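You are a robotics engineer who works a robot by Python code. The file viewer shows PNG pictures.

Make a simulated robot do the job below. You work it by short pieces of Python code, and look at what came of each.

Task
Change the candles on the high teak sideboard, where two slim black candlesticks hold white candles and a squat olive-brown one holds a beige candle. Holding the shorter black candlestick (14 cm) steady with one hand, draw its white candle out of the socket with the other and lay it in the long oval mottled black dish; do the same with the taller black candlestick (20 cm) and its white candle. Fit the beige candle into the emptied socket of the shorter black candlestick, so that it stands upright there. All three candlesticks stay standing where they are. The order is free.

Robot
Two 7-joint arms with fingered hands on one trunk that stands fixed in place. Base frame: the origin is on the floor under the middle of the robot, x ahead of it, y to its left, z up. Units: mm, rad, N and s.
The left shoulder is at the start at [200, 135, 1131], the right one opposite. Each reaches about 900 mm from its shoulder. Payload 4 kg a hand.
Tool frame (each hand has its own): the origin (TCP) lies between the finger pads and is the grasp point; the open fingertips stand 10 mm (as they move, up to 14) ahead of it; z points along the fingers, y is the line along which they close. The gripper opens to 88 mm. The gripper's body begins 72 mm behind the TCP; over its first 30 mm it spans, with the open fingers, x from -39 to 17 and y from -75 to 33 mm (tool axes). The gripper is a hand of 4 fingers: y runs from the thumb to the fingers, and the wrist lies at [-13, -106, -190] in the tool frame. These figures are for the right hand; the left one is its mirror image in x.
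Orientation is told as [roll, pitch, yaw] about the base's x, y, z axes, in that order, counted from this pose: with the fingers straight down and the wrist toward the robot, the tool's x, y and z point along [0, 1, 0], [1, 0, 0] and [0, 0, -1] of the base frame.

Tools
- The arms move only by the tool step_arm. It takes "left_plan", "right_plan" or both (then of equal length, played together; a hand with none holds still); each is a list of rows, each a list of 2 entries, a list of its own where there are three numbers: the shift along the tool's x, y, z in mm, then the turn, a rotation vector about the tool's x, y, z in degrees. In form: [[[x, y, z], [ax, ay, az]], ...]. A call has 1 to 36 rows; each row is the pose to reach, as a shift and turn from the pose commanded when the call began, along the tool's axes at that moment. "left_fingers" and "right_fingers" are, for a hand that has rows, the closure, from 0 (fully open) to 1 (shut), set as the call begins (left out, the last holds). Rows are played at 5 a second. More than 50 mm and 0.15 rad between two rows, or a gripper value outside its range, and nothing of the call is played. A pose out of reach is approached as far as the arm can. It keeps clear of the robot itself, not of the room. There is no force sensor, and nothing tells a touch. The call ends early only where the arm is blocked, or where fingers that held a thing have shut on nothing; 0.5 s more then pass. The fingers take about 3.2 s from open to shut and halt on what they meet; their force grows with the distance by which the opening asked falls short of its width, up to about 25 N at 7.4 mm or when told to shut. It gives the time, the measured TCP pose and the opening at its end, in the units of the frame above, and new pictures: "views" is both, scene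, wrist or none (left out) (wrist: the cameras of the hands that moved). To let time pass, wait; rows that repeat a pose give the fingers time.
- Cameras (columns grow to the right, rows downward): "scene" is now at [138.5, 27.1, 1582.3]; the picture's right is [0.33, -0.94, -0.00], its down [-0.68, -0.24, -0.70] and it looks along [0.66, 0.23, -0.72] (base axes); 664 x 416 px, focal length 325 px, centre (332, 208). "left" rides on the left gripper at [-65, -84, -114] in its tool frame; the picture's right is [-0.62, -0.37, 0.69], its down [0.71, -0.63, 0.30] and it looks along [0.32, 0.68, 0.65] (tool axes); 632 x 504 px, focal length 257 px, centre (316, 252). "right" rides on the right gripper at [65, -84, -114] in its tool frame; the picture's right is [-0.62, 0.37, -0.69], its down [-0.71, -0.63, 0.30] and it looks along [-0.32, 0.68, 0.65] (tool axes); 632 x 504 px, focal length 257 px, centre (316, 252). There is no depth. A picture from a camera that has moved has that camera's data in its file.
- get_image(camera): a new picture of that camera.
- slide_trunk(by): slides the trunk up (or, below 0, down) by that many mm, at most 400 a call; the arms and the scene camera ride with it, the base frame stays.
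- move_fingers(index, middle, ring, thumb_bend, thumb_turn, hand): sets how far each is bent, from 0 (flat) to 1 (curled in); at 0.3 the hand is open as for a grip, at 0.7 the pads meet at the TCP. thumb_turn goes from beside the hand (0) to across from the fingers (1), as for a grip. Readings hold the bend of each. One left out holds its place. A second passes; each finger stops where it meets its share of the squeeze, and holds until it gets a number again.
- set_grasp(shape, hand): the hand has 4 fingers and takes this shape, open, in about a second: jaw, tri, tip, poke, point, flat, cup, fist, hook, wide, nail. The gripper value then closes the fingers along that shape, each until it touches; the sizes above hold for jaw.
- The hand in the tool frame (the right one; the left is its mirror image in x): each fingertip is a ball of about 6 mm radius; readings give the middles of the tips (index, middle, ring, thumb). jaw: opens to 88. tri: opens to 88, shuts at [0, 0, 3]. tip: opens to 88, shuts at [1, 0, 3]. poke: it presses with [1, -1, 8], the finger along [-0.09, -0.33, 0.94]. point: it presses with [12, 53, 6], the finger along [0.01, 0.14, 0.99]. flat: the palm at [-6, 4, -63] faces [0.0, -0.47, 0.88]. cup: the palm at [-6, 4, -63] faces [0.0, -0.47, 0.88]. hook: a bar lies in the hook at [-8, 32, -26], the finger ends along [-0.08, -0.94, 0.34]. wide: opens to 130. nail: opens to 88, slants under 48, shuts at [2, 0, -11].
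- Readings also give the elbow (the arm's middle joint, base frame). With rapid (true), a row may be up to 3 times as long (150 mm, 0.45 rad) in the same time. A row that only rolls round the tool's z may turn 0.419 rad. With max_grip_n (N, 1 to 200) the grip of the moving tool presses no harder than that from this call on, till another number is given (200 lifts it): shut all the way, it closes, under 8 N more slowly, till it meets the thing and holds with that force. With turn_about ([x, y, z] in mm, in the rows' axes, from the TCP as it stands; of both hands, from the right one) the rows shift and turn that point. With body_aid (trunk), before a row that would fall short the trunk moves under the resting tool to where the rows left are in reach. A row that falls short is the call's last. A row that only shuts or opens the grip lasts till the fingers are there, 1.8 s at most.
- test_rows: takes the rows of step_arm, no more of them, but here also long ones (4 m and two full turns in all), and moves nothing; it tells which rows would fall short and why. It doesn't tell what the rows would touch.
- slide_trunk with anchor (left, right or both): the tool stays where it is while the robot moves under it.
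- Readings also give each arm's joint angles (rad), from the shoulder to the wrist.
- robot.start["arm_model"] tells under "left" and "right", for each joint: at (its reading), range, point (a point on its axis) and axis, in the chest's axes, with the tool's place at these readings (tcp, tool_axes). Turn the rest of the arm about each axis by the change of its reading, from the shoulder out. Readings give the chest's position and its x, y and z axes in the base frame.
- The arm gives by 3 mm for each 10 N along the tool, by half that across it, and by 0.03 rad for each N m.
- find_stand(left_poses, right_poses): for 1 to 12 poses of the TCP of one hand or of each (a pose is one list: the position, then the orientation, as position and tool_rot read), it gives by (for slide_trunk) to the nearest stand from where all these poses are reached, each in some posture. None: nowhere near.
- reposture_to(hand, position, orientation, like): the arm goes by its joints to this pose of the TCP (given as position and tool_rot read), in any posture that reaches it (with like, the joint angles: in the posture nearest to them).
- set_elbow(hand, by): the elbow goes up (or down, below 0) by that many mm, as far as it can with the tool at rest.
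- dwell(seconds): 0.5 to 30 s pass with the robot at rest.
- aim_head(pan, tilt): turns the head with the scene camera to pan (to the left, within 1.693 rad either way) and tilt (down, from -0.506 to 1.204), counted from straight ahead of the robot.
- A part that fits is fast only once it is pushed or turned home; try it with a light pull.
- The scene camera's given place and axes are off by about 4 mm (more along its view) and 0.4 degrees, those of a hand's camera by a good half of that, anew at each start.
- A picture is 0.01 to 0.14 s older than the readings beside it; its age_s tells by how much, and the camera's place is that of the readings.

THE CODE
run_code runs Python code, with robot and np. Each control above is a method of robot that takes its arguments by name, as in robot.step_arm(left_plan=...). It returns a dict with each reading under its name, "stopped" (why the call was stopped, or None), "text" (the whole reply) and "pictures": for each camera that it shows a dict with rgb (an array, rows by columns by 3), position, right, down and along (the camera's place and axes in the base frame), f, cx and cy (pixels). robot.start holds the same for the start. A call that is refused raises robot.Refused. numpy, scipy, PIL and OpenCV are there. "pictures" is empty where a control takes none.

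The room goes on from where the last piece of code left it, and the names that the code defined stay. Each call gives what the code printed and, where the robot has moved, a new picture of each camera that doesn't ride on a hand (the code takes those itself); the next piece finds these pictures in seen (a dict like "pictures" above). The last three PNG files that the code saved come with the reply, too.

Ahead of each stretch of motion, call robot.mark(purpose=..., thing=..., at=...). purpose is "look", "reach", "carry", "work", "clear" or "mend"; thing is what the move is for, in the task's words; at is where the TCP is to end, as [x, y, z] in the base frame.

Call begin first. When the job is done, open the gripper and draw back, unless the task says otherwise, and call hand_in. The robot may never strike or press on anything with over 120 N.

Request:
begin()

```text
The code runs in /workdir/runs/start0.
time_s: 0.0
left_position: [388.2, 445.7, 1234.9]
left_tool_rot: [0.0, 0.003, -0.001]
left_finger_gap: 87.7
left_shape: jaw
left_bend: [0.3, 0.3, 0.3, 0.3, 0.97]
left_fingertips: [[-5.3, 49.1, 2.4], [9.1, 49.8, 3.3], [22.6, 49.7, -0.4], [0.7, -50.1, 1.5]]
left_joint angles: [1.218, -0.051, -0.101, 1.946, 0.682, 1.162, -1.574]
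left_elbow: [200.0, 151.4, 1495.2]
right_position: [559.9, -19.9, 1250.8]
right_tool_rot: [-0.001, 0.002, 0.0]
right_finger_gap: 87.5
right_shape: jaw
right_bend: [0.3, 0.3, 0.3, 0.3, 0.97]
right_fingertips: [[4.7, 49.0, 2.2], [-8.9, 49.8, 3.1], [-22.3, 49.8, 0.5], [-0.2, -50.1, 0.6]]
right_joint angles: [-0.195, -0.232, 0.152, 2.07, -0.271, 0.707, 0.506]
right_elbow: [150.4, -137.0, 1490.4]
trunk travel left (down, up): [-586.0, 184.0]
chest position: [200.7, 0.3, 1129.7]
chest axes: [[1.0, 0.0, -0.001], [0.0, 1.0, -0.0002], [0.001, 0.0002, 1.0]]
head pan, tilt: [0.335, 0.801]
at 0 s; pictures: scene
```

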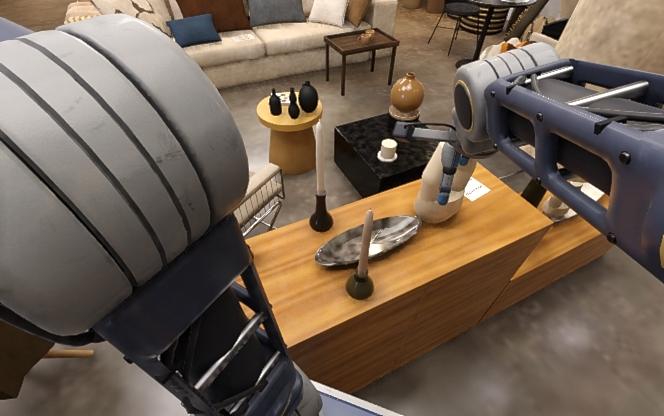

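```python
from PIL import Image
import json
print({k:v for k,v in robot.start.items() if k not in('pictures','text')})
def save(p,name,s=2):
    im=Image.fromarray(p['rgb']); im=im.resize((im.width*s,im.height*s),Image.LANCZOS); im.save(name)
P={}
for c in ['scene','left','right']:
    r=robot.get_image(camera=c)
    p=r['pictures'][c]; P[c]=p
    print(c,{k:v for k,v in p.items() if k!='rgb'})
    save(p,c+'0.png')
```

```text
{'stopped': None, 'time_s': 0.0, 'left_position': [388.2, 445.7, 1234.9], 'left_tool_rot': [0.0, 0.003, -0.001], 'left_finger_gap': 87.7, 'left_shape': 'jaw', 'left_bend': [0.3, 0.3, 0.3, 0.3, 0.97], 'left_fingertips': [[-5.3, 49.1, 2.4], [9.1, 49.8, 3.3], [22.6, 49.7, -0.4], [0.7, -50.1, 1.5]], 'left_joint angles': [1.218, -0.051, -0.101, 1.946, 0.682, 1.162, -1.574], 'left_elbow': [200.0, 151.4, 1495.2], 'right_position': [559.9, -19.9, 1250.8], 'right_tool_rot': [-0.001, 0.002, 0.0], 'right_finger_gap': 87.5, 'right_shape': 'jaw', 'right_bend': [0.3, 0.3, 0.3, 0.3, 0.97], 'right_fingertips': [[4.7, 49.0, 2.2], [-8.9, 49.8, 3.1], [-22.3, 49.8, 0.5], [-0.2, -50.1, 0.6]], 'right_joint angles': [-0.195, -0.232, 0.152, 2.07, -0.271, 0.707, 0.506], 'right_elbow': [150.4, -137.0, 1490.4], 'trunk travel left (down, up)': [-586.0, 184.0], 'chest position': [200.7, 0.3, 1129.7], 'chest axes': [[1.0, 0.0, -0.001], [0.0, 1.0, -0.0002], [0.001, 0.0002, 1.0]], 'head pan, tilt': [0.335, 0.801], 'arm_model': {'left': {'at': [1.21824, -0.05096, -0.10193, 1.94587, 0.68242, 1.16256, -1.57376], 'range': [[-2.16421, 2.16421], [-1.46608, 2.05949], [-2.56563, 2.56563], [0.03491, 2.56563], [-2.86234, 2.86234], [-2.00713, 2.00713], [-3.00197, 3.00197]], 'point': [[-0.9, 134.8, -149.5], [-1.1, 134.7, 0.5], [-3.1, 129.5, 108.5], [1.4, 153.2, 362.3], [28.4, 258.6, 364.8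], [79.9, 458.0, 295.7], [122.1, 458.0, 239.8]], 'axis': [[-0.001, -0.0002, 1.0], [-0.9385, 0.3453, -0.0008], [0.0186, 0.0481, -0.9987], [-0.9687, 0.2481, -0.0061], [-0.2371, -0.9179, 0.3183], [-0.7981, -0.0028, -0.6026], [-0.6026, -0.0002, 0.7981]], 'slides': [False, False, False, False, False, False, False], 'tcp': [186.0, 445.5, 106.0], 'tool_axes': [[0.0, 1.0, 0.0002], [1.0, 0.0, 0.001], [0.001, 0.0002, -1.0]]}, 'right': {'at': [-0.19583, -0.23283, 0.15149, 2.07048, -0.27088, 0.70651, 0.50667], 'range': [[-2.16421, 2.16421], [-1.46608, 2.05949], [-2.56563, 2.56563], [0.03491, 2.56563], [-2.86234, 2.86234], [-2.00713, 2.00713], [-3.00197, 3.00197]], 'point': [[-0.9, -135.2, -149.6], [-1.1, -135.3, 0.4], [-25.7, -140.1, 105.6], [-49.2, -139.1, 359.5], [52.8, -102.3, 368.1], [250.8, -33.7, 310.5], [293.0, -33.6, 254.6]], 'axis': [[0.001, 0.0002, -1.0], [-0.1946, 0.9809, 0.0], [-0.2273, -0.0451, 0.9728], [-0.3364, 0.9411, -0.0349], [0.9111, 0.3158, -0.265], [-0.3879, 0.8744, -0.2916], [0.6023, 0.001, -0.7983]], 'slides': [False, False, False, False, False, False, False], 'tcp': [356.8, -20.9, 120.7], 'tool_axes': [[-0.0006, 1.0, 0.0008], [1.0, 0.0006, 0.0006], [0.0006, 0.0008, -1.0]]}}}
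scene {'position': array([ 138.5,   27.1, 1582.3]), 'right': array([ 3.282e-01, -9.446e-01, -1.000e-04]), 'down': array([-0.6789, -0.2358, -0.6953]), 'along': array([ 0.6568,  0.2283, -0.7187]), 'f': 324.7, 'cx': 332.0, 'cy': 208.0, 'age_s': 0.044}
left {'position': array([ 304.1,  381.4, 1348.9]), 'right': array([-0.3694, -0.6197, -0.6925]), 'down': array([-0.6305,  0.7146, -0.3031]), 'along': array([ 0.6826,  0.3246, -0.6547]), 'f': 257.2, 'cx': 316.0, 'cy': 252.0, 'age_s': 0.029}
right {'position': array([ 475.2,   44.4, 1365. ]), 'right': array([ 0.3697, -0.6194,  0.6925]), 'down': array([-0.629 , -0.7154, -0.3042]), 'along': array([ 0.6839, -0.3231, -0.6542]), 'f': 257.2, 'cx': 316.0, 'cy': 252.0, 'age_s': 0.013}
at 0 s; pictures: scene0.png, left0.png, right0.png
```

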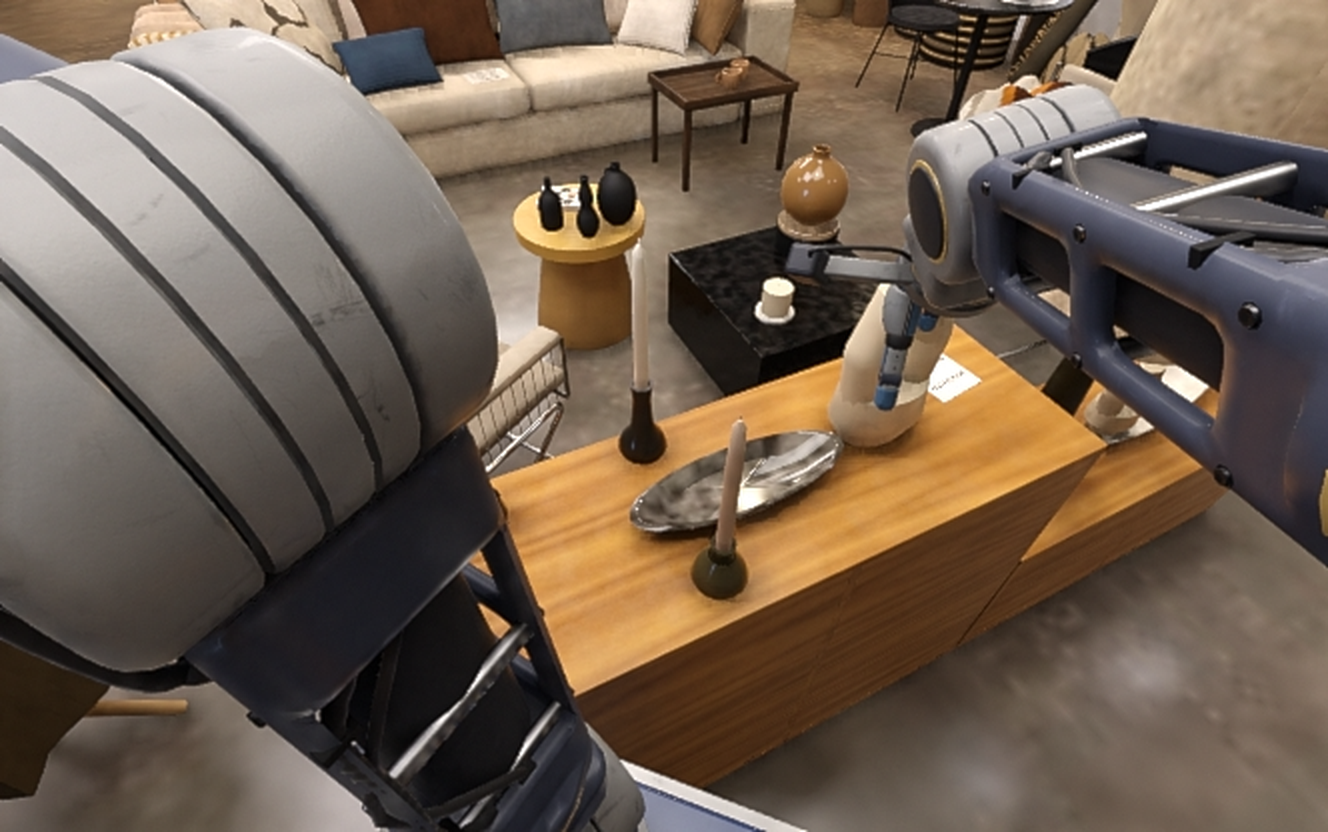

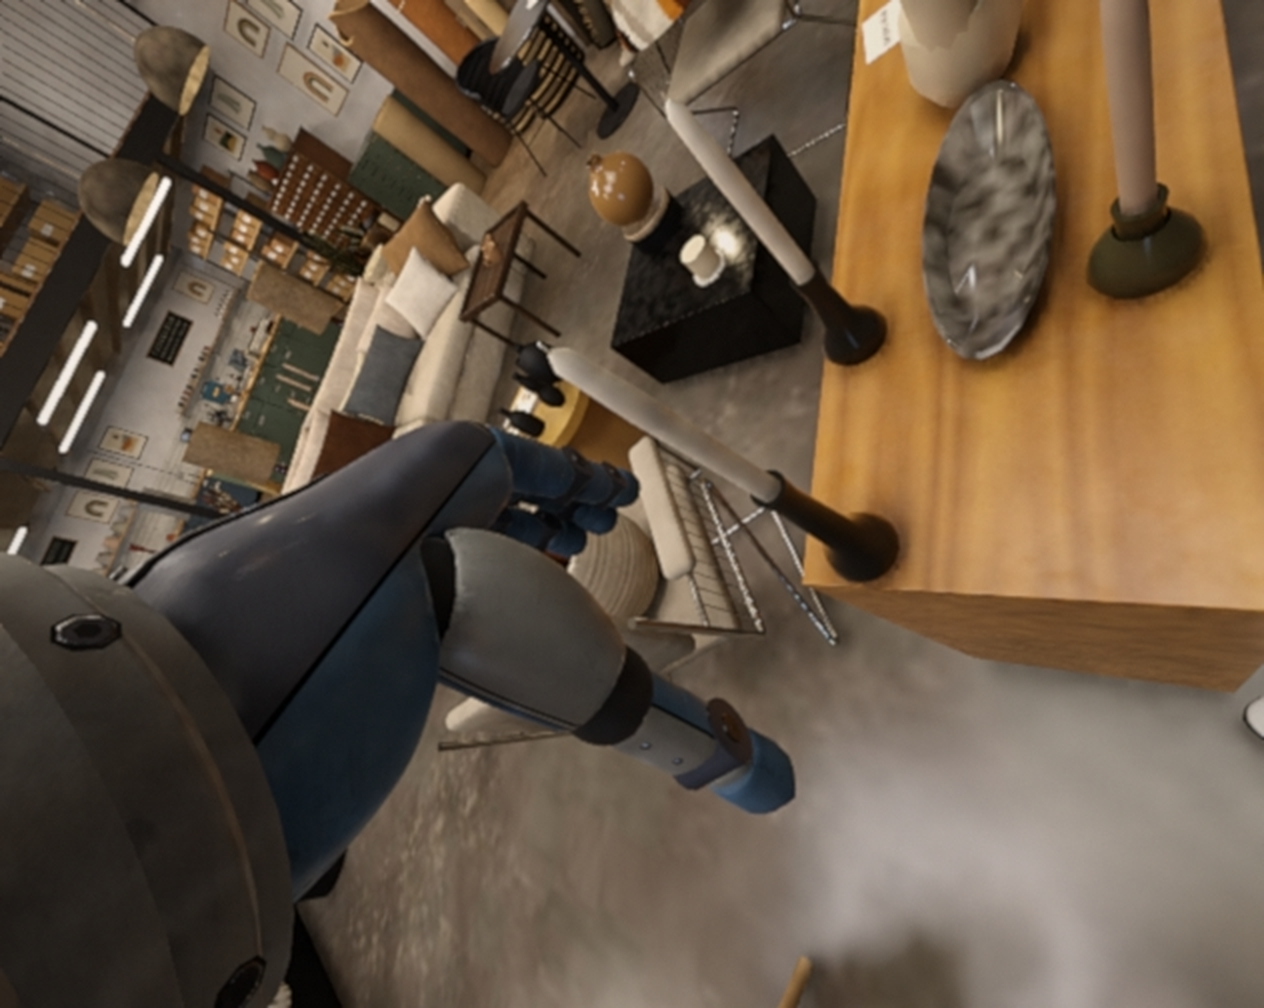

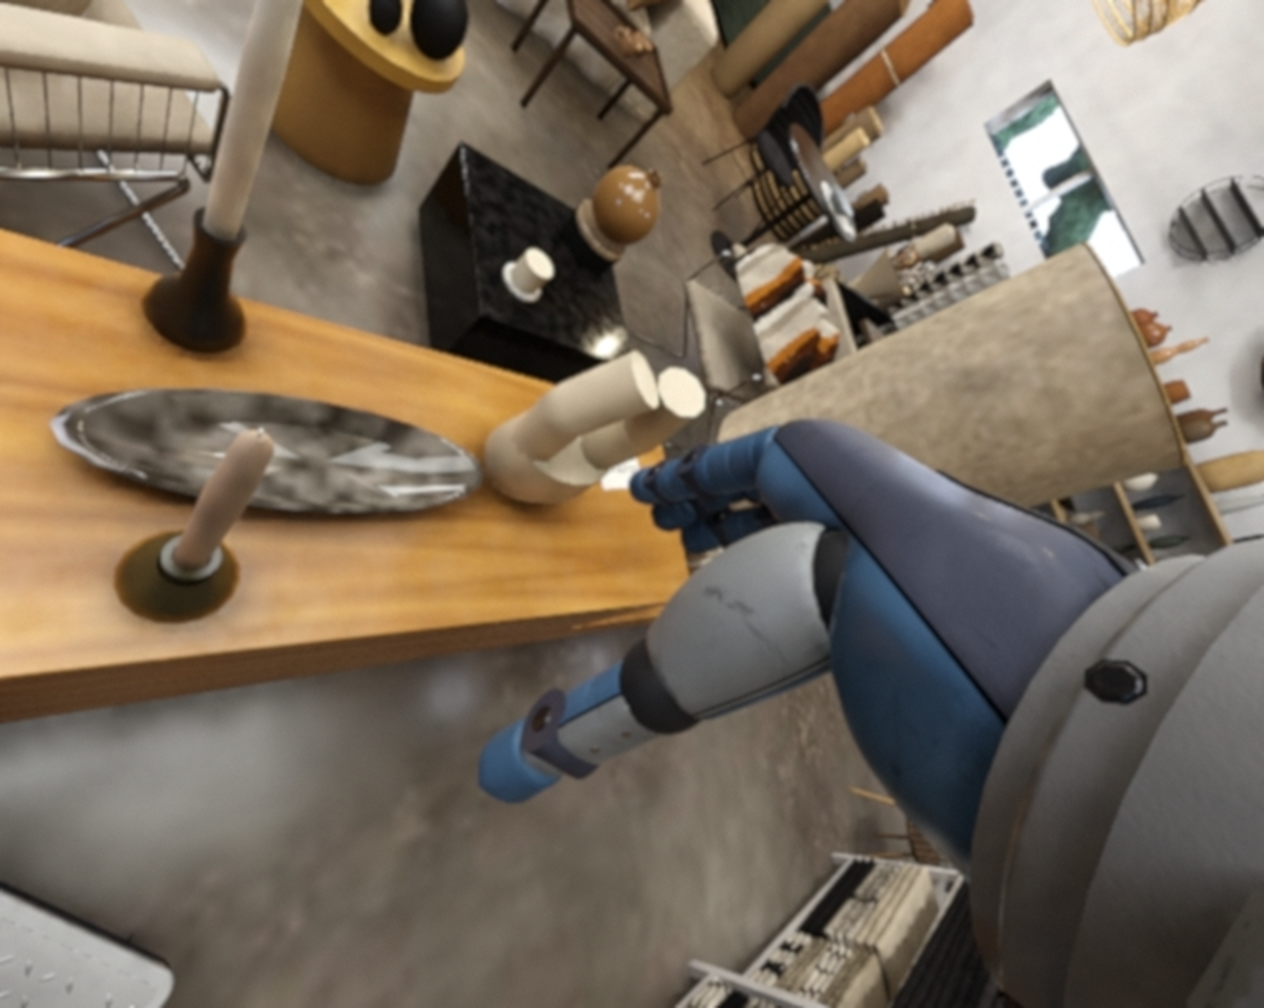

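```python
from PIL import ImageDraw
def ray(p,u,v):
    d=np.array(p['along'])+ (u-p['cx'])/p['f']*np.array(p['right'])+(v-p['cy'])/p['f']*np.array(p['down'])
    return np.array(p['position'],float),d/np.linalg.norm(d)
def proj(p,X):
    d=np.array(X,float)-p['position']
    z=d@p['along']
    return np.stack([p['cx']+p['f']*(d@p['right'])/z,p['cy']+p['f']*(d@p['down'])/z],-1)
def tri(obs):
    A=np.zeros((3,3));b=np.zeros(3)
    for p,u,v in obs:
        o,d=ray(p,u,v);M=np.eye(3)-np.outer(d,d);A+=M;b+=M@o
    X=np.linalg.solve(A,b)
    return X.round(1),[ (proj(p,X)-[u,v]).round(1) for p,u,v in obs]
def onz(p,u,v,z):
    o,d=ray(p,u,v);return (o+d*(z-o[2])/d[2]).round(1)
def crop(p,box,s=6,name=None,step=10,pts=None,lines=None,gain=1.0):
    x0,y0,x1,y1=box
    a=p['rgb']
    if gain!=1: a=(255*(a/255.)**(1/gain)).astype(np.uint8)
    im=Image.fromarray(a).crop(box).resize(((x1-x0)*s,(y1-y0)*s),Image.BICUBIC)
    d=ImageDraw.Draw(im)
    for x in range((x0//step+1)*step,x1,step):
        d.line([((x-x0)*s,0),((x-x0)*s,7)],fill=(0,255,0)); d.text(((x-x0)*s-8,8),str(x),fill=(0,255,0))
        for y in range((y0//step+1)*step,y1,step):
            d.ellipse([(x-x0)*s-1,(y-y0)*s-1,(x-x0)*s+1,(y-y0)*s+1],fill=(0,255,0))
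    for y in range((y0//step+1)*step,y1,step):
        d.line([(0,(y-y0)*s),(7,(y-y0)*s)],fill=(0,255,0)); d.text((9,(y-y0)*s-5),str(y),fill=(0,255,0))
    if pts is not None:
        for X in pts:
            u,v=proj(p,X); u=(u-x0)*s; v=(v-y0)*s
            d.ellipse([u-2,v-2,u+2,v+2],fill=(255,0,0))
    if lines is not None:
        for L in lines:
            uv=(proj(p,np.array(L))-[x0,y0])*s
            d.line([tuple(q) for q in uv],fill=(0,255,255),width=1)
    if name: im.save(name)
    return im
crop(P['scene'],(290,110,450,310),6,'a.png')
crop(P['left'],(250,0,632,320),4,'b.png',step=20)
crop(P['right'],(0,0,370,340),4,'c.png',step=20)
```

```text
at 0 s; pictures: a.png, b.png, c.png
```

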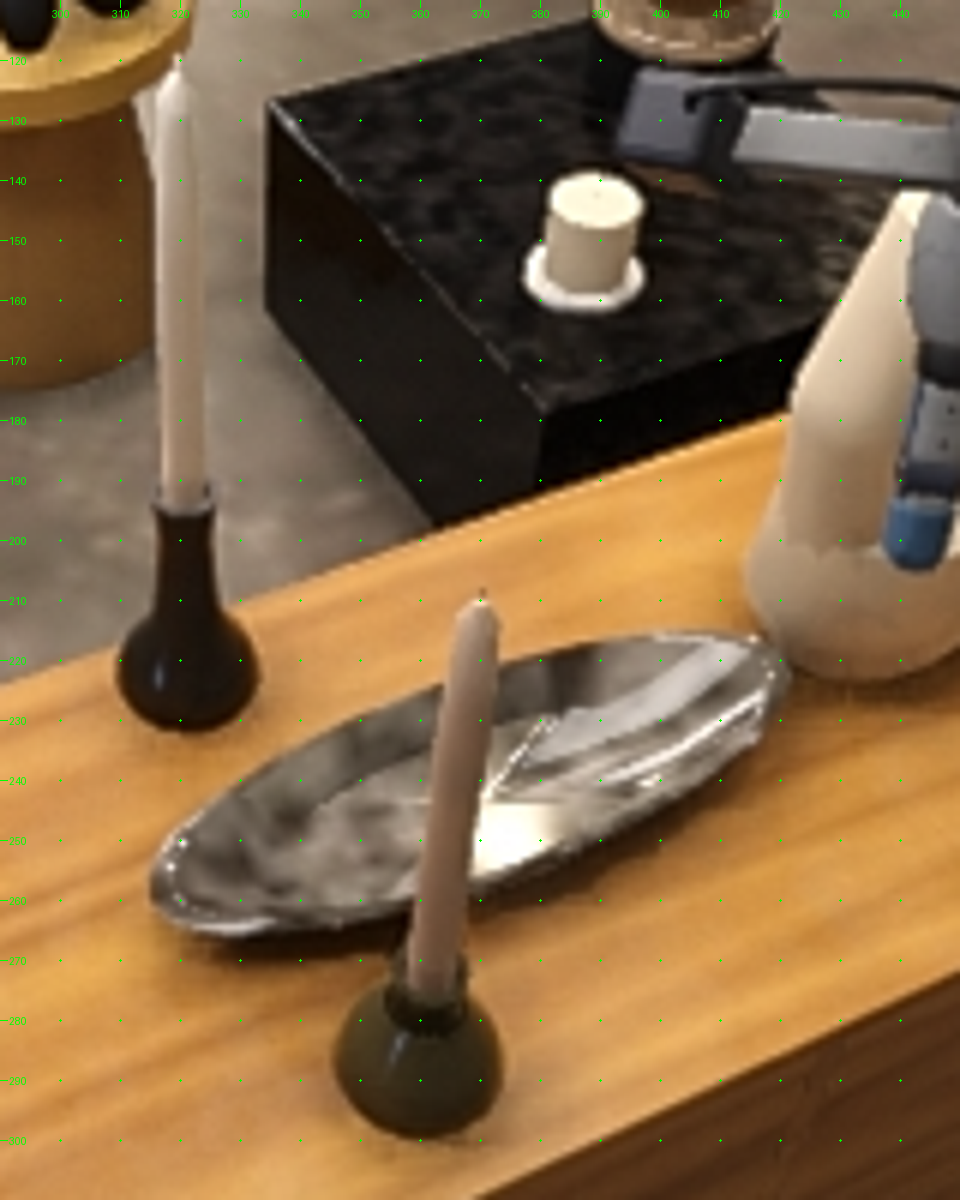

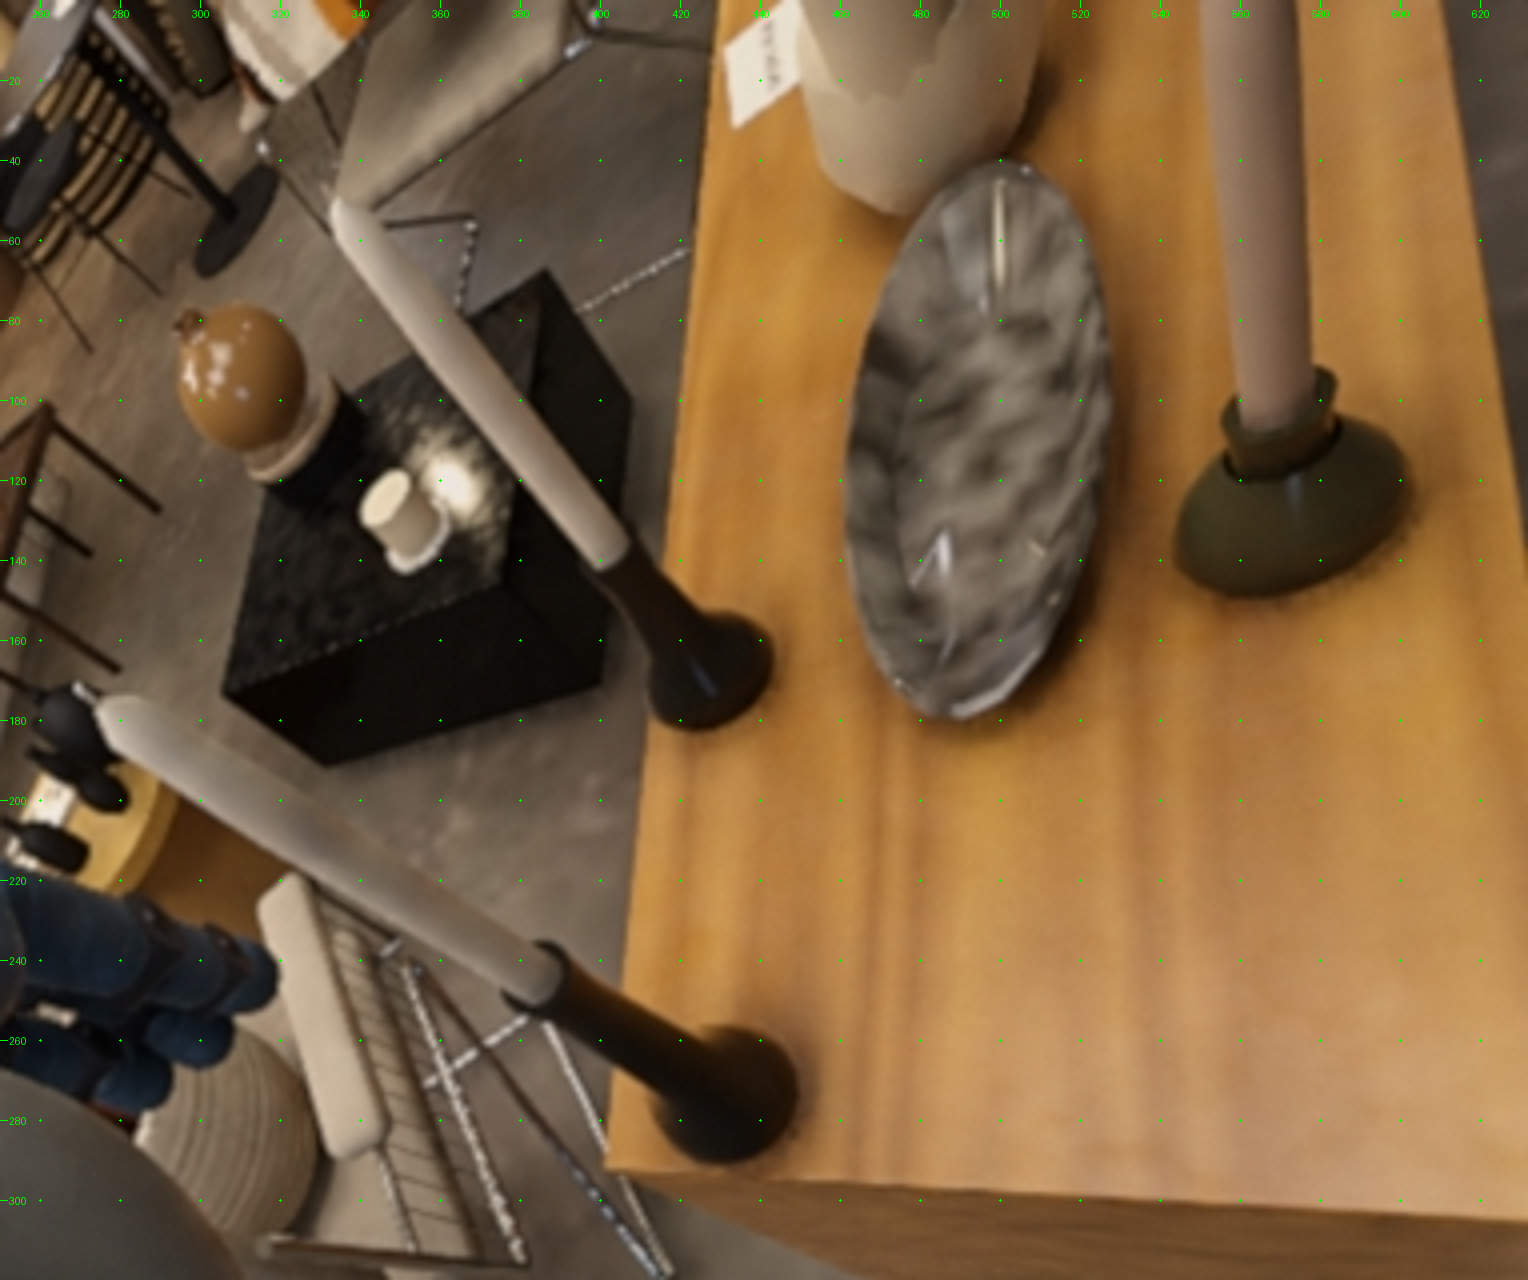

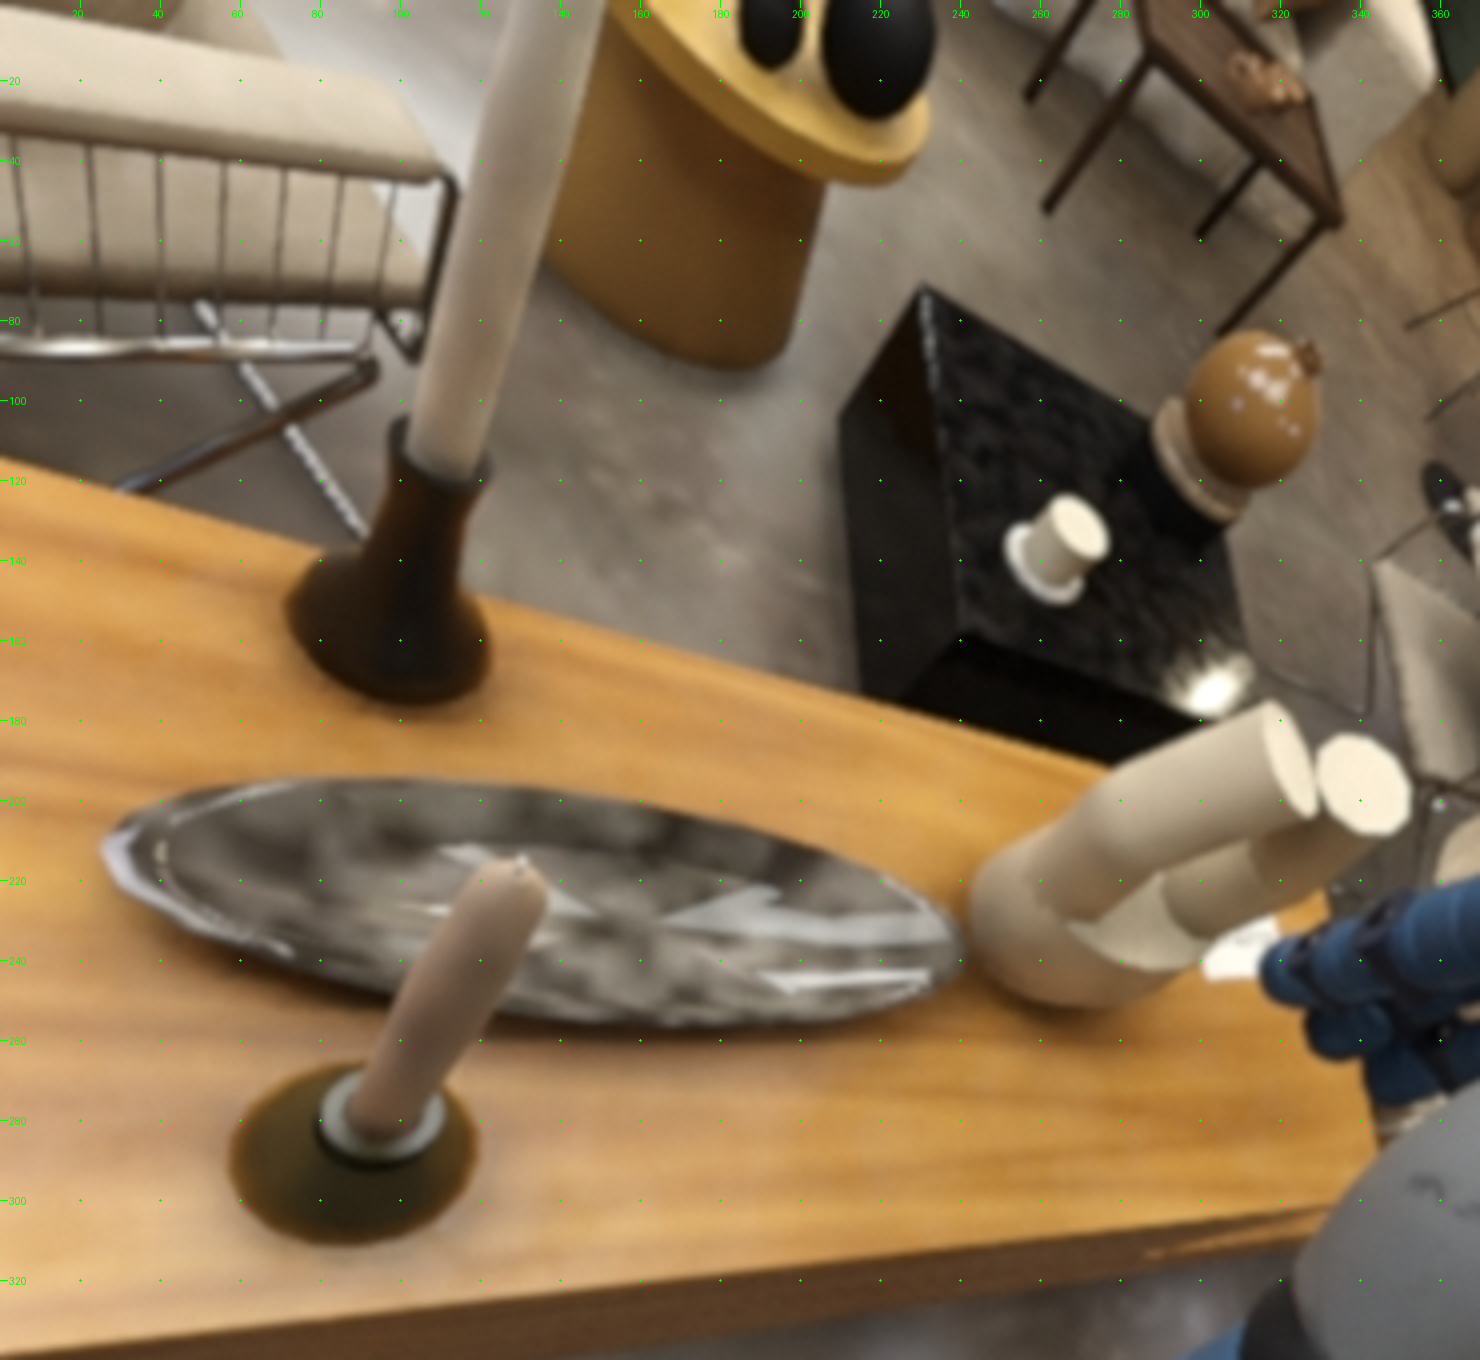

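```python
S,L,R=P['scene'],P['left'],P['right']
print('short socket',tri([(S,320.7,193),(L,403.3,137.5),(R,110,113)]))
print('short tip',tri([(S,319,122),(L,334,50.5)]))
print('olive socket',tri([(S,361.5,273.5),(L,569.5,102),(R,95.5,278.5)]))
print('beige tip',tri([(S,370.2,210.5),(R,129.5,217.5)]))
print('short bulb',tri([(S,321.3,221.5),(L,427.5,167.5),(R,97,157)]))
print('olive bulb',tri([(S,359.5,286.5),(L,573,126),(R,88.3,288)]))
print('dish L end',tri([(S,315.5,259),(L,488,179.5),(R,25.5,212)]))
print('dish R end',tri([(S,421,221),(L,503,40),(R,241,236)]))
print('card corner',tri([(S,472,201.5),(L,452,22),(R,301,245)]))
print('corner FR',tri([(S,553.5,221.5),(R,348,300)]))
print('pillar',tri([(S,389.3,143.2),(L,346.3,124.5),(R,270,131.5)]))
for z in [780,800,820,840,860]:
  print(z,'back edge',onz(S,290,223.5,z),onz(S,420,178.8,z),onz(L,401,292,z),onz(L,428.5,0,z),onz(R,0,114,z),onz(R,275,191,z))
  print(z,'front edge',onz(S,369,309.5,z),onz(S,450,271.5,z),onz(L,611,0,z),onz(L,632,135,z),onz(R,0,339,z),onz(R,330,301,z))
```

```text
short socket (array([765.4, 273.4, 942. ]), [array([1.9, 1.5]), array([-3.4, -0.7]), array([-3.9, -0.6])])
short tip (array([ 759.8,  274. , 1171.4]), [array([0.5, 3. ]), array([-4.1, -1.9])])
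olive socket (array([585.8,  98.9, 881.3]), [array([2. , 1.1]), array([-3.8, -0.3]), array([-4.7,  0. ])])
beige tip (array([ 592.4,   99.6, 1105.1]), [array([1.5, 0.7]), array([-2.7, -3.3])])
short bulb (array([760.7, 273. , 822.9]), [array([1.7, 1.8]), array([-2.7, -0.8]), array([-3.3, -1.3])])
olive bulb (array([582.3,  99.7, 823.6]), [array([1.9, 1.1]), array([-3.8, -0.5]), array([-4.4,  0.3])])
dish L end (array([614.3, 236.3, 835. ]), [array([1.5, 2.3]), array([-2. , -1.2]), array([-3.7, -3. ])])
dish R end (array([840.2, -15.7, 848.7]), [array([0.9, 1.5]), array([-7.3, -2.2]), array([-3.6,  3.5])])
card corner (array([1190.7, -201. ,  678.3]), [array([ 1.3, -1.6]), array([13.7, -2.2]), array([ 0.1, -9.6])])
corner FR (array([ 973.3, -390.1,  853.4]), [array([ 0.6, -0.7]), array([-0.8,  0.3])])
pillar (array([1773.4,  226.5,  457.2]), [array([1.4, 1.7]), array([-1.7, -0.9]), array([-1.3, -0.7])])
780 back edge [759.5 389.1 780. ] [1124.9   19.2  780. ] [586.8 522.6 780. ] [1284.8 -175.4  780. ] [722.5 402.7 780. ] [1129.2   -1.8  780. ]
780 front edge [551.6  67.3 780. ] [ 742.4 -124.1  780. ] [ 737.  -155.1  780. ] [518.6  64.5 780. ] [481.4 115.7 780. ] [ 981.9 -383.3  780. ]
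800 back edge [744.  380.1 800. ] [1100.3   19.4  800. ] [576.8 517.6 800. ] [1250.3 -155.9  800. ] [714.  390.4 800. ] [ 1.1069e+03 -2.0000e-01  8.0000e+02]
800 front edge [541.3  66.3 800. ] [ 727.3 -120.3  800. ] [ 721.8 -136.2  800. ] [511.   75.6 800. ] [481.1 113.2 800. ] [ 964.6 -368.7  800. ]
820 back edge [728.5 371.  820. ] [1075.8   19.5  820. ] [566.9 512.6 820. ] [1215.8 -136.3  820. ] [705.6 378.2 820. ] [1084.5    1.4  820. ]
820 front edge [531.   65.3 820. ] [ 712.2 -116.6  820. ] [ 706.6 -117.3  820. ] [503.5  86.8 820. ] [480.9 110.8 820. ] [ 947.3 -354.1  820. ]
840 back edge [713. 362. 840.] [1051.2   19.7  840. ] [557.  507.7 840. ] [1181.3 -116.7  840. ] [697.1 365.9 840. ] [1062.1    2.9  840. ]
840 front edge [520.7  64.3 840. ] [ 697.2 -112.8  840. ] [691.4 -98.5 840. ] [495.9  97.9 840. ] [480.7 108.4 840. ] [ 929.9 -339.4  840. ]
860 back edge [697.5 353.  860. ] [1026.6   19.9  860. ] [547.  502.7 860. ] [1146.9  -97.1  860. ] [688.7 353.7 860. ] [1039.8    4.5  860. ]
860 front edge [510.4  63.3 860. ] [ 682.1 -109.   860. ] [676.1 -79.6 860. ] [488.4 109.1 860. ] [480.5 105.9 860. ] [ 912.6 -324.8  860. ]
at 0 s; pictures: none, as the robot has not moved
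```

```python
import cv2
from scipy.spatial.transform import Rotation as Rot
from scipy.optimize import least_squares
def Rcam(p): return np.stack([p['right'],p['down'],p['along']],1)
def virt(p,target,f=400,w=900,h=700,up=(0,0,1)):
    a=np.array(target,float)-p['position'];a/=np.linalg.norm(a)
    r=np.cross(a,up);r/=np.linalg.norm(r);d=np.cross(a,r)
    q=dict(position=p['position'],right=r,down=d,along=a,f=f,cx=w/2,cy=h/2)
    Kq=np.array([[f,0,w/2-.5],[0,f,h/2-.5],[0,0,1]]);Kp=np.array([[p['f'],0,p['cx']-.5],[0,p['f'],p['cy']-.5],[0,0,1]])
    H=Kp@Rcam(p).T@Rcam(q)@np.linalg.inv(Kq)
    q['rgb']=cv2.warpPerspective(p['rgb'],H,(w,h),flags=cv2.INTER_CUBIC|cv2.WARP_INVERSE_MAP)
    q['H']=H
    return q
def match(p1,p2,target,f=450,thr=6):
    q1,q2=virt(p1,target,f,1300,1000),virt(p2,target,f,1300,1000)
    s=cv2.SIFT_create(contrastThreshold=0.02)
    k1,d1=s.detectAndCompute(cv2.cvtColor(q1['rgb'],cv2.COLOR_RGB2GRAY),None)
    k2,d2=s.detectAndCompute(cv2.cvtColor(q2['rgb'],cv2.COLOR_RGB2GRAY),None)
    out=[]
    for m,n in cv2.BFMatcher().knnMatch(d1,d2,k=2):
        if m.distance<0.75*n.distance:
            a=q1['H']@[*k1[m.queryIdx].pt,1];b=q2['H']@[*k2[m.trainIdx].pt,1]
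            if a[2]<=0 or b[2]<=0: continue
            a=a[:2]/a[2]+.5;b=b[:2]/b[2]+.5
            if min(a.min(),b.min())<4 or a[0]>2*p1['cx']-4 or a[1]>2*p1['cy']-4 or b[0]>2*p2['cx']-4 or b[1]>2*p2['cy']-4: continue
            X,res=tri([(p1,*a),(p2,*b)])
            o1,e1=ray(p1,*a);o2,e2=ray(p2,*b)
            nrm=np.cross(o2-o1,e1);nrm/=np.linalg.norm(nrm)
            if abs(nrm@e2)<thr/257 and (X-o1)@e1>150 and X[2]>-400: out.append((a,b,X))
    return out
T=[1800,300,400]
M={('scene','left'):match(S,L,T),('scene','right'):match(S,R,T),('left','right'):match(L,R,T)}
for k,v in M.items(): print(k,len(v))
print(robot.test_rows(left_plan=[[[0,20,0],[0,0,0]]]))
Image.fromarray(np.vstack([virt(p,[720,200,900],600,1300,700)['rgb'] for p in (S,L,R)])).save('a.png')
```

```text
('scene', 'left') 25
('scene', 'right') 56
('left', 'right') 32
{'stopped': None, 'text': 'every row is in reach\nleft fingertips at the last pose, as now bent (base frame): [[456.0, 441.0, 1234.0], [457.0, 455.0, 1233.0], [457.0, 469.0, 1236.0], [357.0, 446.0, 1235.0]]', 'every row is in reach': '', 'left fingertips at the last pose, as now bent (base frame)': [[456.0, 441.0, 1234.0], [457.0, 455.0, 1233.0], [457.0, 469.0, 1236.0], [357.0, 446.0, 1235.0]], 'pictures': {}}
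at 0 s; pictures: scene
```

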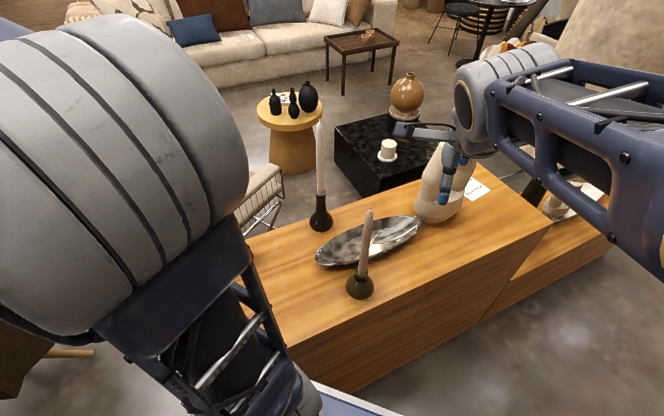

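View /workdir/runs/start0/a.png

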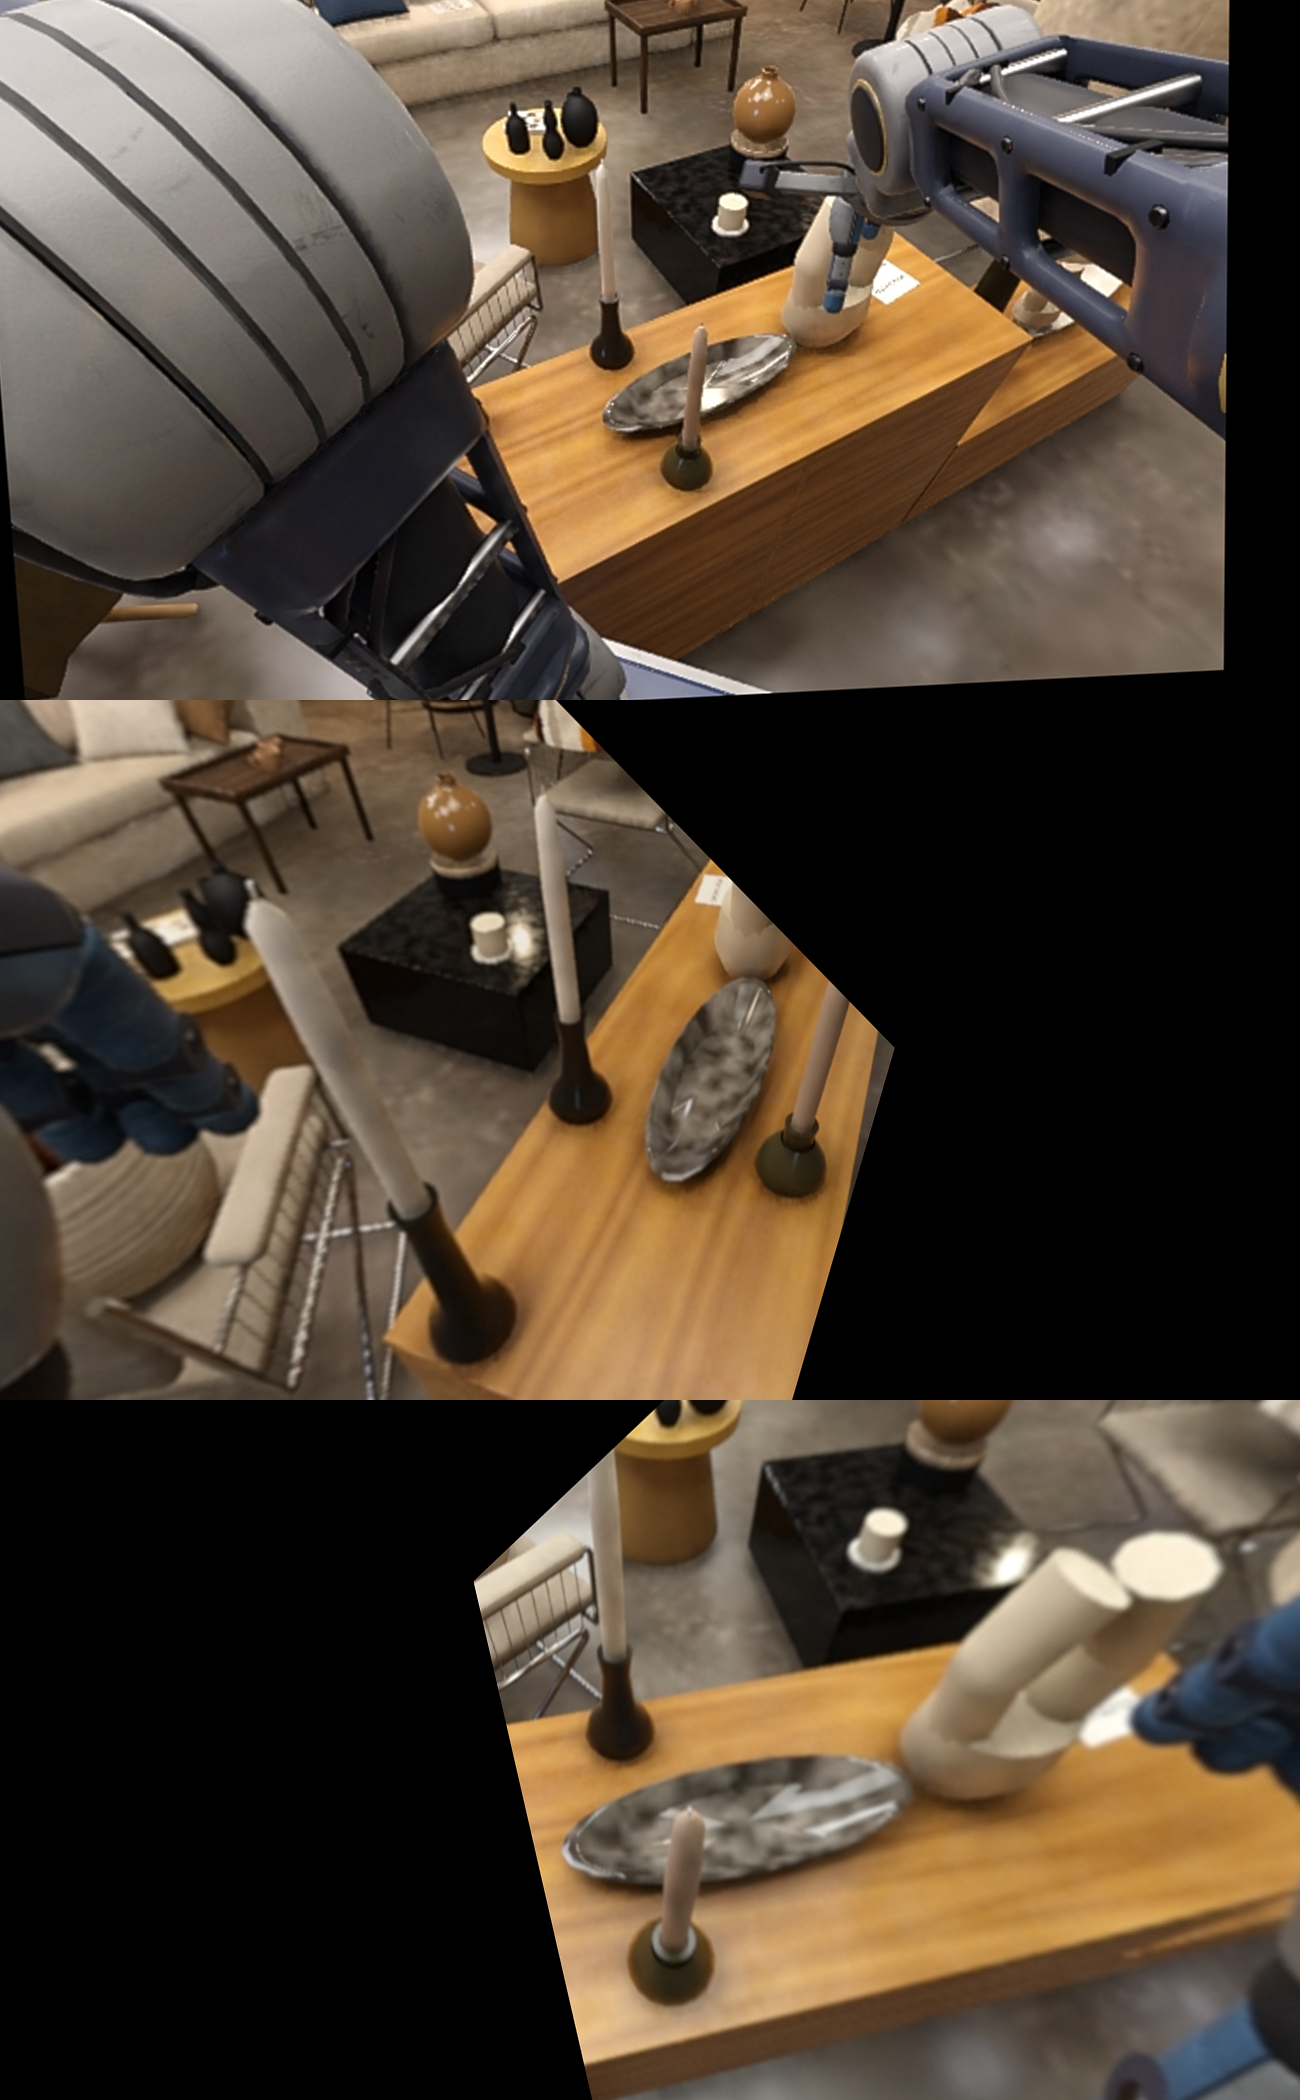

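```python
for c in P: P[c]['name']=c
CAL={c:np.zeros(6) for c in P}
def cor(p,cal=None):
    x=(cal or CAL)[p['name']]
    Rm=Rcam(p); q=dict(p)
    q['position']=p['position']+Rm@x[:3]
    R2=Rm@Rot.from_rotvec(np.radians(x[3:6])).as_matrix()
    q['right'],q['down'],q['along']=R2.T
    return q
def tri0(obs):
    A=np.zeros((3,3));b=np.zeros(3);rs=[ray(*o) for o in obs]
    for o,d in rs:
        Mx=np.eye(3)-np.outer(d,d);A+=Mx;b+=Mx@o
    X=np.linalg.solve(A,b)
    A=np.zeros((3,3));b=np.zeros(3)
    for o,d in rs:
        Mx=(np.eye(3)-np.outer(d,d))/np.sum((X-o)**2);A+=Mx;b+=Mx@o
    X=np.linalg.solve(A,b)
    return X,np.concatenate([proj(p,X)-[u,v] for p,u,v in obs])
TR=[]
for (a,b),v in M.items():
    for u1,u2,X in v: TR.append([(P[a],*u1),(P[b],*u2)])
MAN={'short socket':[(S,320.7,193),(L,403.3,137.5),(R,110,113)],
'short tip':[(S,319,122),(L,334,50.5)],
'olive socket':[(S,361.5,273.5),(L,569.5,102),(R,95.5,278.5)],
'beige tip':[(S,370.2,210.5),(R,129.5,217.5)],
'short bulb':[(S,321.3,221.5),(L,427.5,167.5),(R,97,157)],
'olive bulb':[(S,359.5,286.5),(L,573,126),(R,88.3,288)],
'pillar':[(S,389.3,143.2),(L,346.3,124.5),(R,270,131.5)]}
TR+=list(MAN.values())
names=['scene','left','right']
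sig=np.array([3,3,6,.3,.3,.3]+[1.7,1.7,3,.17,.17,.17]*2)
def res(x):
    cal={n:x[6*i:6*i+6] for i,n in enumerate(names)}
    cache={}
    out=[]
    for t in TR:
        ob=[]
        for p,u,v in t:
            if id(p) not in cache: cache[id(p)]=cor(p,cal)
            ob.append((cache[id(p)],u,v))
        r=tri0(ob)[1]/0.4
        n=np.linalg.norm(r); out.append(r*np.sqrt(4*np.log1p(n*n/4))/(n+1e-9))
    return np.concatenate(out+[x/sig])
sol=least_squares(res,np.zeros(18),x_scale=sig)
print(sol.x.reshape(3,6).round(2),sol.cost,(res(np.zeros(18))**2).sum()/2)
CAL={n:sol.x[6*i:6*i+6] for i,n in enumerate(names)}
for k,t in MAN.items():
    X,r=tri0([(cor(p),u,v) for p,u,v in t]);print(k,X.round(1),r.round(1))
```

```text
[[ 3.65 -0.4  -1.01 -0.41  0.26 -0.2 ]
 [-3.06 -0.98  0.39  0.18 -0.13  0.02]
 [-2.47  2.27  0.4   0.09 -0.03 -0.17]] 77.7192321528251 466.5074665649555
short socket [766.1 270.8 939.7] [ 0.2 -0.1 -0.1 -0.  -0.1  0.1]
short tip [ 767.3  270.9 1167.1] [ 0.2  0.9 -0.5 -0.2]
olive socket [587.4  95.  876.9] [ 0.3 -0.4  0.4  0.2 -0.1 -0.1]
beige tip [ 586.4   94.6 1109. ] [0. 0. 0. 0.]
short bulb [762.2 270.3 818.6] [ 0.1  0.3  0.4  0.   0.3 -0.6]
olive bulb [584.2  95.8 818.4] [ 0.1 -0.4  0.2  0.2 -0.   0.1]
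pillar [1774.8  222.9  454.1] [ 0.1  0.1 -0.1 -0.  -0.1  0. ]
at 0 s; pictures: none, as the robot has not moved
```

```python
Sc,Lc,Rc=cor(S),cor(L),cor(R)
for z in [780,790,800,810]:
  B=np.array([onz(Sc,290,223.5,z),onz(Sc,420,178.8,z),onz(Lc,401,292,z),onz(Lc,428.5,0,z),onz(Rc,0,114,z),onz(Rc,275,191,z)])
  F=np.array([onz(Sc,369,309.5,z),onz(Sc,450,271.5,z),onz(Lc,611,0,z),onz(Lc,632,135,z),onz(Rc,0,339,z),onz(Rc,330,301,z)])
  for E in (B,F):
    c=E[:,:2].mean(0);u,s,vt=np.linalg.svd(E[:,:2]-c);print(z,c.round(),vt[1].round(3),((E[:,:2]-c)@vt[1]).round(1))
for z in [990,995,1000,1005]: print('tall',onz(Lc,383.5,244,z),onz(Lc,274.5,177,z+230),onz(Lc,431,273.5,z-180))
print('corner',onz(Lc,401,292,795),onz(Lc,632,305,795),onz(Sc,553.5,221.5,795))
# dish rim fit
rim={'S':[(315.2,258),(319,249),(330,238),(345,229.3),(380,218),(405,215),(416,216.5),(421.5,222),(417,232.5),(400,244.5),(380,255.5),(345,265),(328,266.5),(319,264)],
'L':[(488,179.5),(478,176),(469,165),(462,145),(461,115),(465.5,85),(474,63),(486,47),(502,40),(514,46),(523,63),(528,95),(525,130),(516,157),(502,176)],
'R':[(25.5,212),(33,204),(50,197.5),(80,194),(120,195),(160,200),(200,209.5),(230,222.5),(241,236),(234,246.5),(210,254),(170,256.5),(130,253.5),(80,247),(50,237),(31,223)]}
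CC={'S':Sc,'L':Lc,'R':Rc}
def rr(x):
    cx,cy,z,a,b,th=x;o=[]
    for k,v in rim.items():
        for u in v:
            oo,d=ray(CC[k],*u);X=oo+d*(z-oo[2])/d[2]
            q=np.array([[np.cos(th),np.sin(th)],[-np.sin(th),np.cos(th)]])@(X[:2]-[cx,cy])
            g=np.hypot(q[0]/a,q[1]/b);o.append((g-1)*g/np.hypot(q[0]/a**2,q[1]/b**2))
    return o
s=least_squares(rr,[727,110,830,170,60,2.3]);print(s.x.round(2),np.degrees(s.x[5]),np.std(s.fun));DISH=s.x
def ring(c,z,r,n=32): return [[c[0]+r*np.cos(t),c[1]+r*np.sin(t),z] for t in np.linspace(0,2*np.pi,n)]
def side(p,c,z0=780,z1=1020,w=60,s=4):
    d=np.array([c[0],c[1]])-p['position'][:2];d/=np.linalg.norm(d);r=np.array([d[1],-d[0]])
    U,Z=np.meshgrid(np.arange(-w,w,1/s)+.5/s,np.arange(z1,z0,-1/s))
    X=np.stack([c[0]+U*r[0],c[1]+U*r[1],Z],-1);uv=proj(p,X).astype(np.float32)-.5
    a=cv2.remap(p['rgb'],uv[...,0],uv[...,1],cv2.INTER_CUBIC);a=(255*(a/255.)**.7).astype(np.uint8)
    im=Image.fromarray(a);dr=ImageDraw.Draw(im)
    for z in range(int(z0//10*10)+10,int(z1),10):
        if z%20==0: dr.text((2,(z1-z)*s-5),str(z),fill=(0,255,0))
        for u in range(-w+10,w,10): dr.ellipse([(u+w)*s-1,(z1-z)*s-1,(u+w)*s+1,(z1-z)*s+1],fill=(255,0,0) if u==0 else (0,255,0))
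    return np.array(im)
SH=np.array([766.,271]);OL=np.array([587.,95]);TA=onz(Lc,383.5,244,999)[:2]
Image.fromarray(np.hstack([side(p,SH,720,980) for p in (Sc,Lc,Rc)])).save('a.png')
Image.fromarray(np.hstack([side(p,OL,700,1030) for p in (Sc,Lc)]+[side(Lc,TA,700,1030)])).save('b.png')
crop(S,(400,120,560,260),7,'c.png')
```

```text
780 [934. 188.] [-0.707 -0.707] [-5.5 -3.   3.3  3.8  2.5 -1.2]
780 [668. -73.] [-0.705 -0.709] [-7.2 -6.   7.5  5.3  0.9 -0.6]
790 [924. 188.] [-0.707 -0.707] [-4.1 -1.5  1.5  2.1  2.7 -0.8]
790 [663. -69.] [-0.705 -0.709] [-4.5 -3.3  5.   2.8  0.6 -0.7]
800 [914. 188.] [-0.707 -0.707] [-2.6 -0.  -0.3  0.4  3.  -0.5]
800 [657. -65.] [-0.705 -0.709] [-1.8 -0.5  2.5  0.3  0.4 -0.8]
810 [905. 187.] [0.707 0.707] [ 1.1 -1.4  2.   1.3 -3.2  0.2]
810 [652. -61.] [0.705 0.709] [-0.9 -2.1 -0.1  2.2 -0.1  1.1]
tall [572.4 443.7 990. ] [ 575.7  445.2 1220. ] [562.6 441.3 810. ]
tall [568.7 442.8 995. ] [ 565.4  442.8 1225. ] [560.2 440.8 815. ]
tall [ 565.1  442.  1000. ] [ 555.1  440.4 1230. ] [557.9 440.2 820. ]
tall [ 561.4  441.1 1005. ] [ 544.8  438.  1235. ] [555.5 439.7 825. ]
corner [585.1 520.8 795. ] [342.9 280.3 795. ] [1032.9 -431.6  795. ]
[736.59 106.56 832.87 177.4   61.21   2.36] 135.50109740751017 1.902992363298889
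at 0 s; pictures: a.png, b.png, c.png
```

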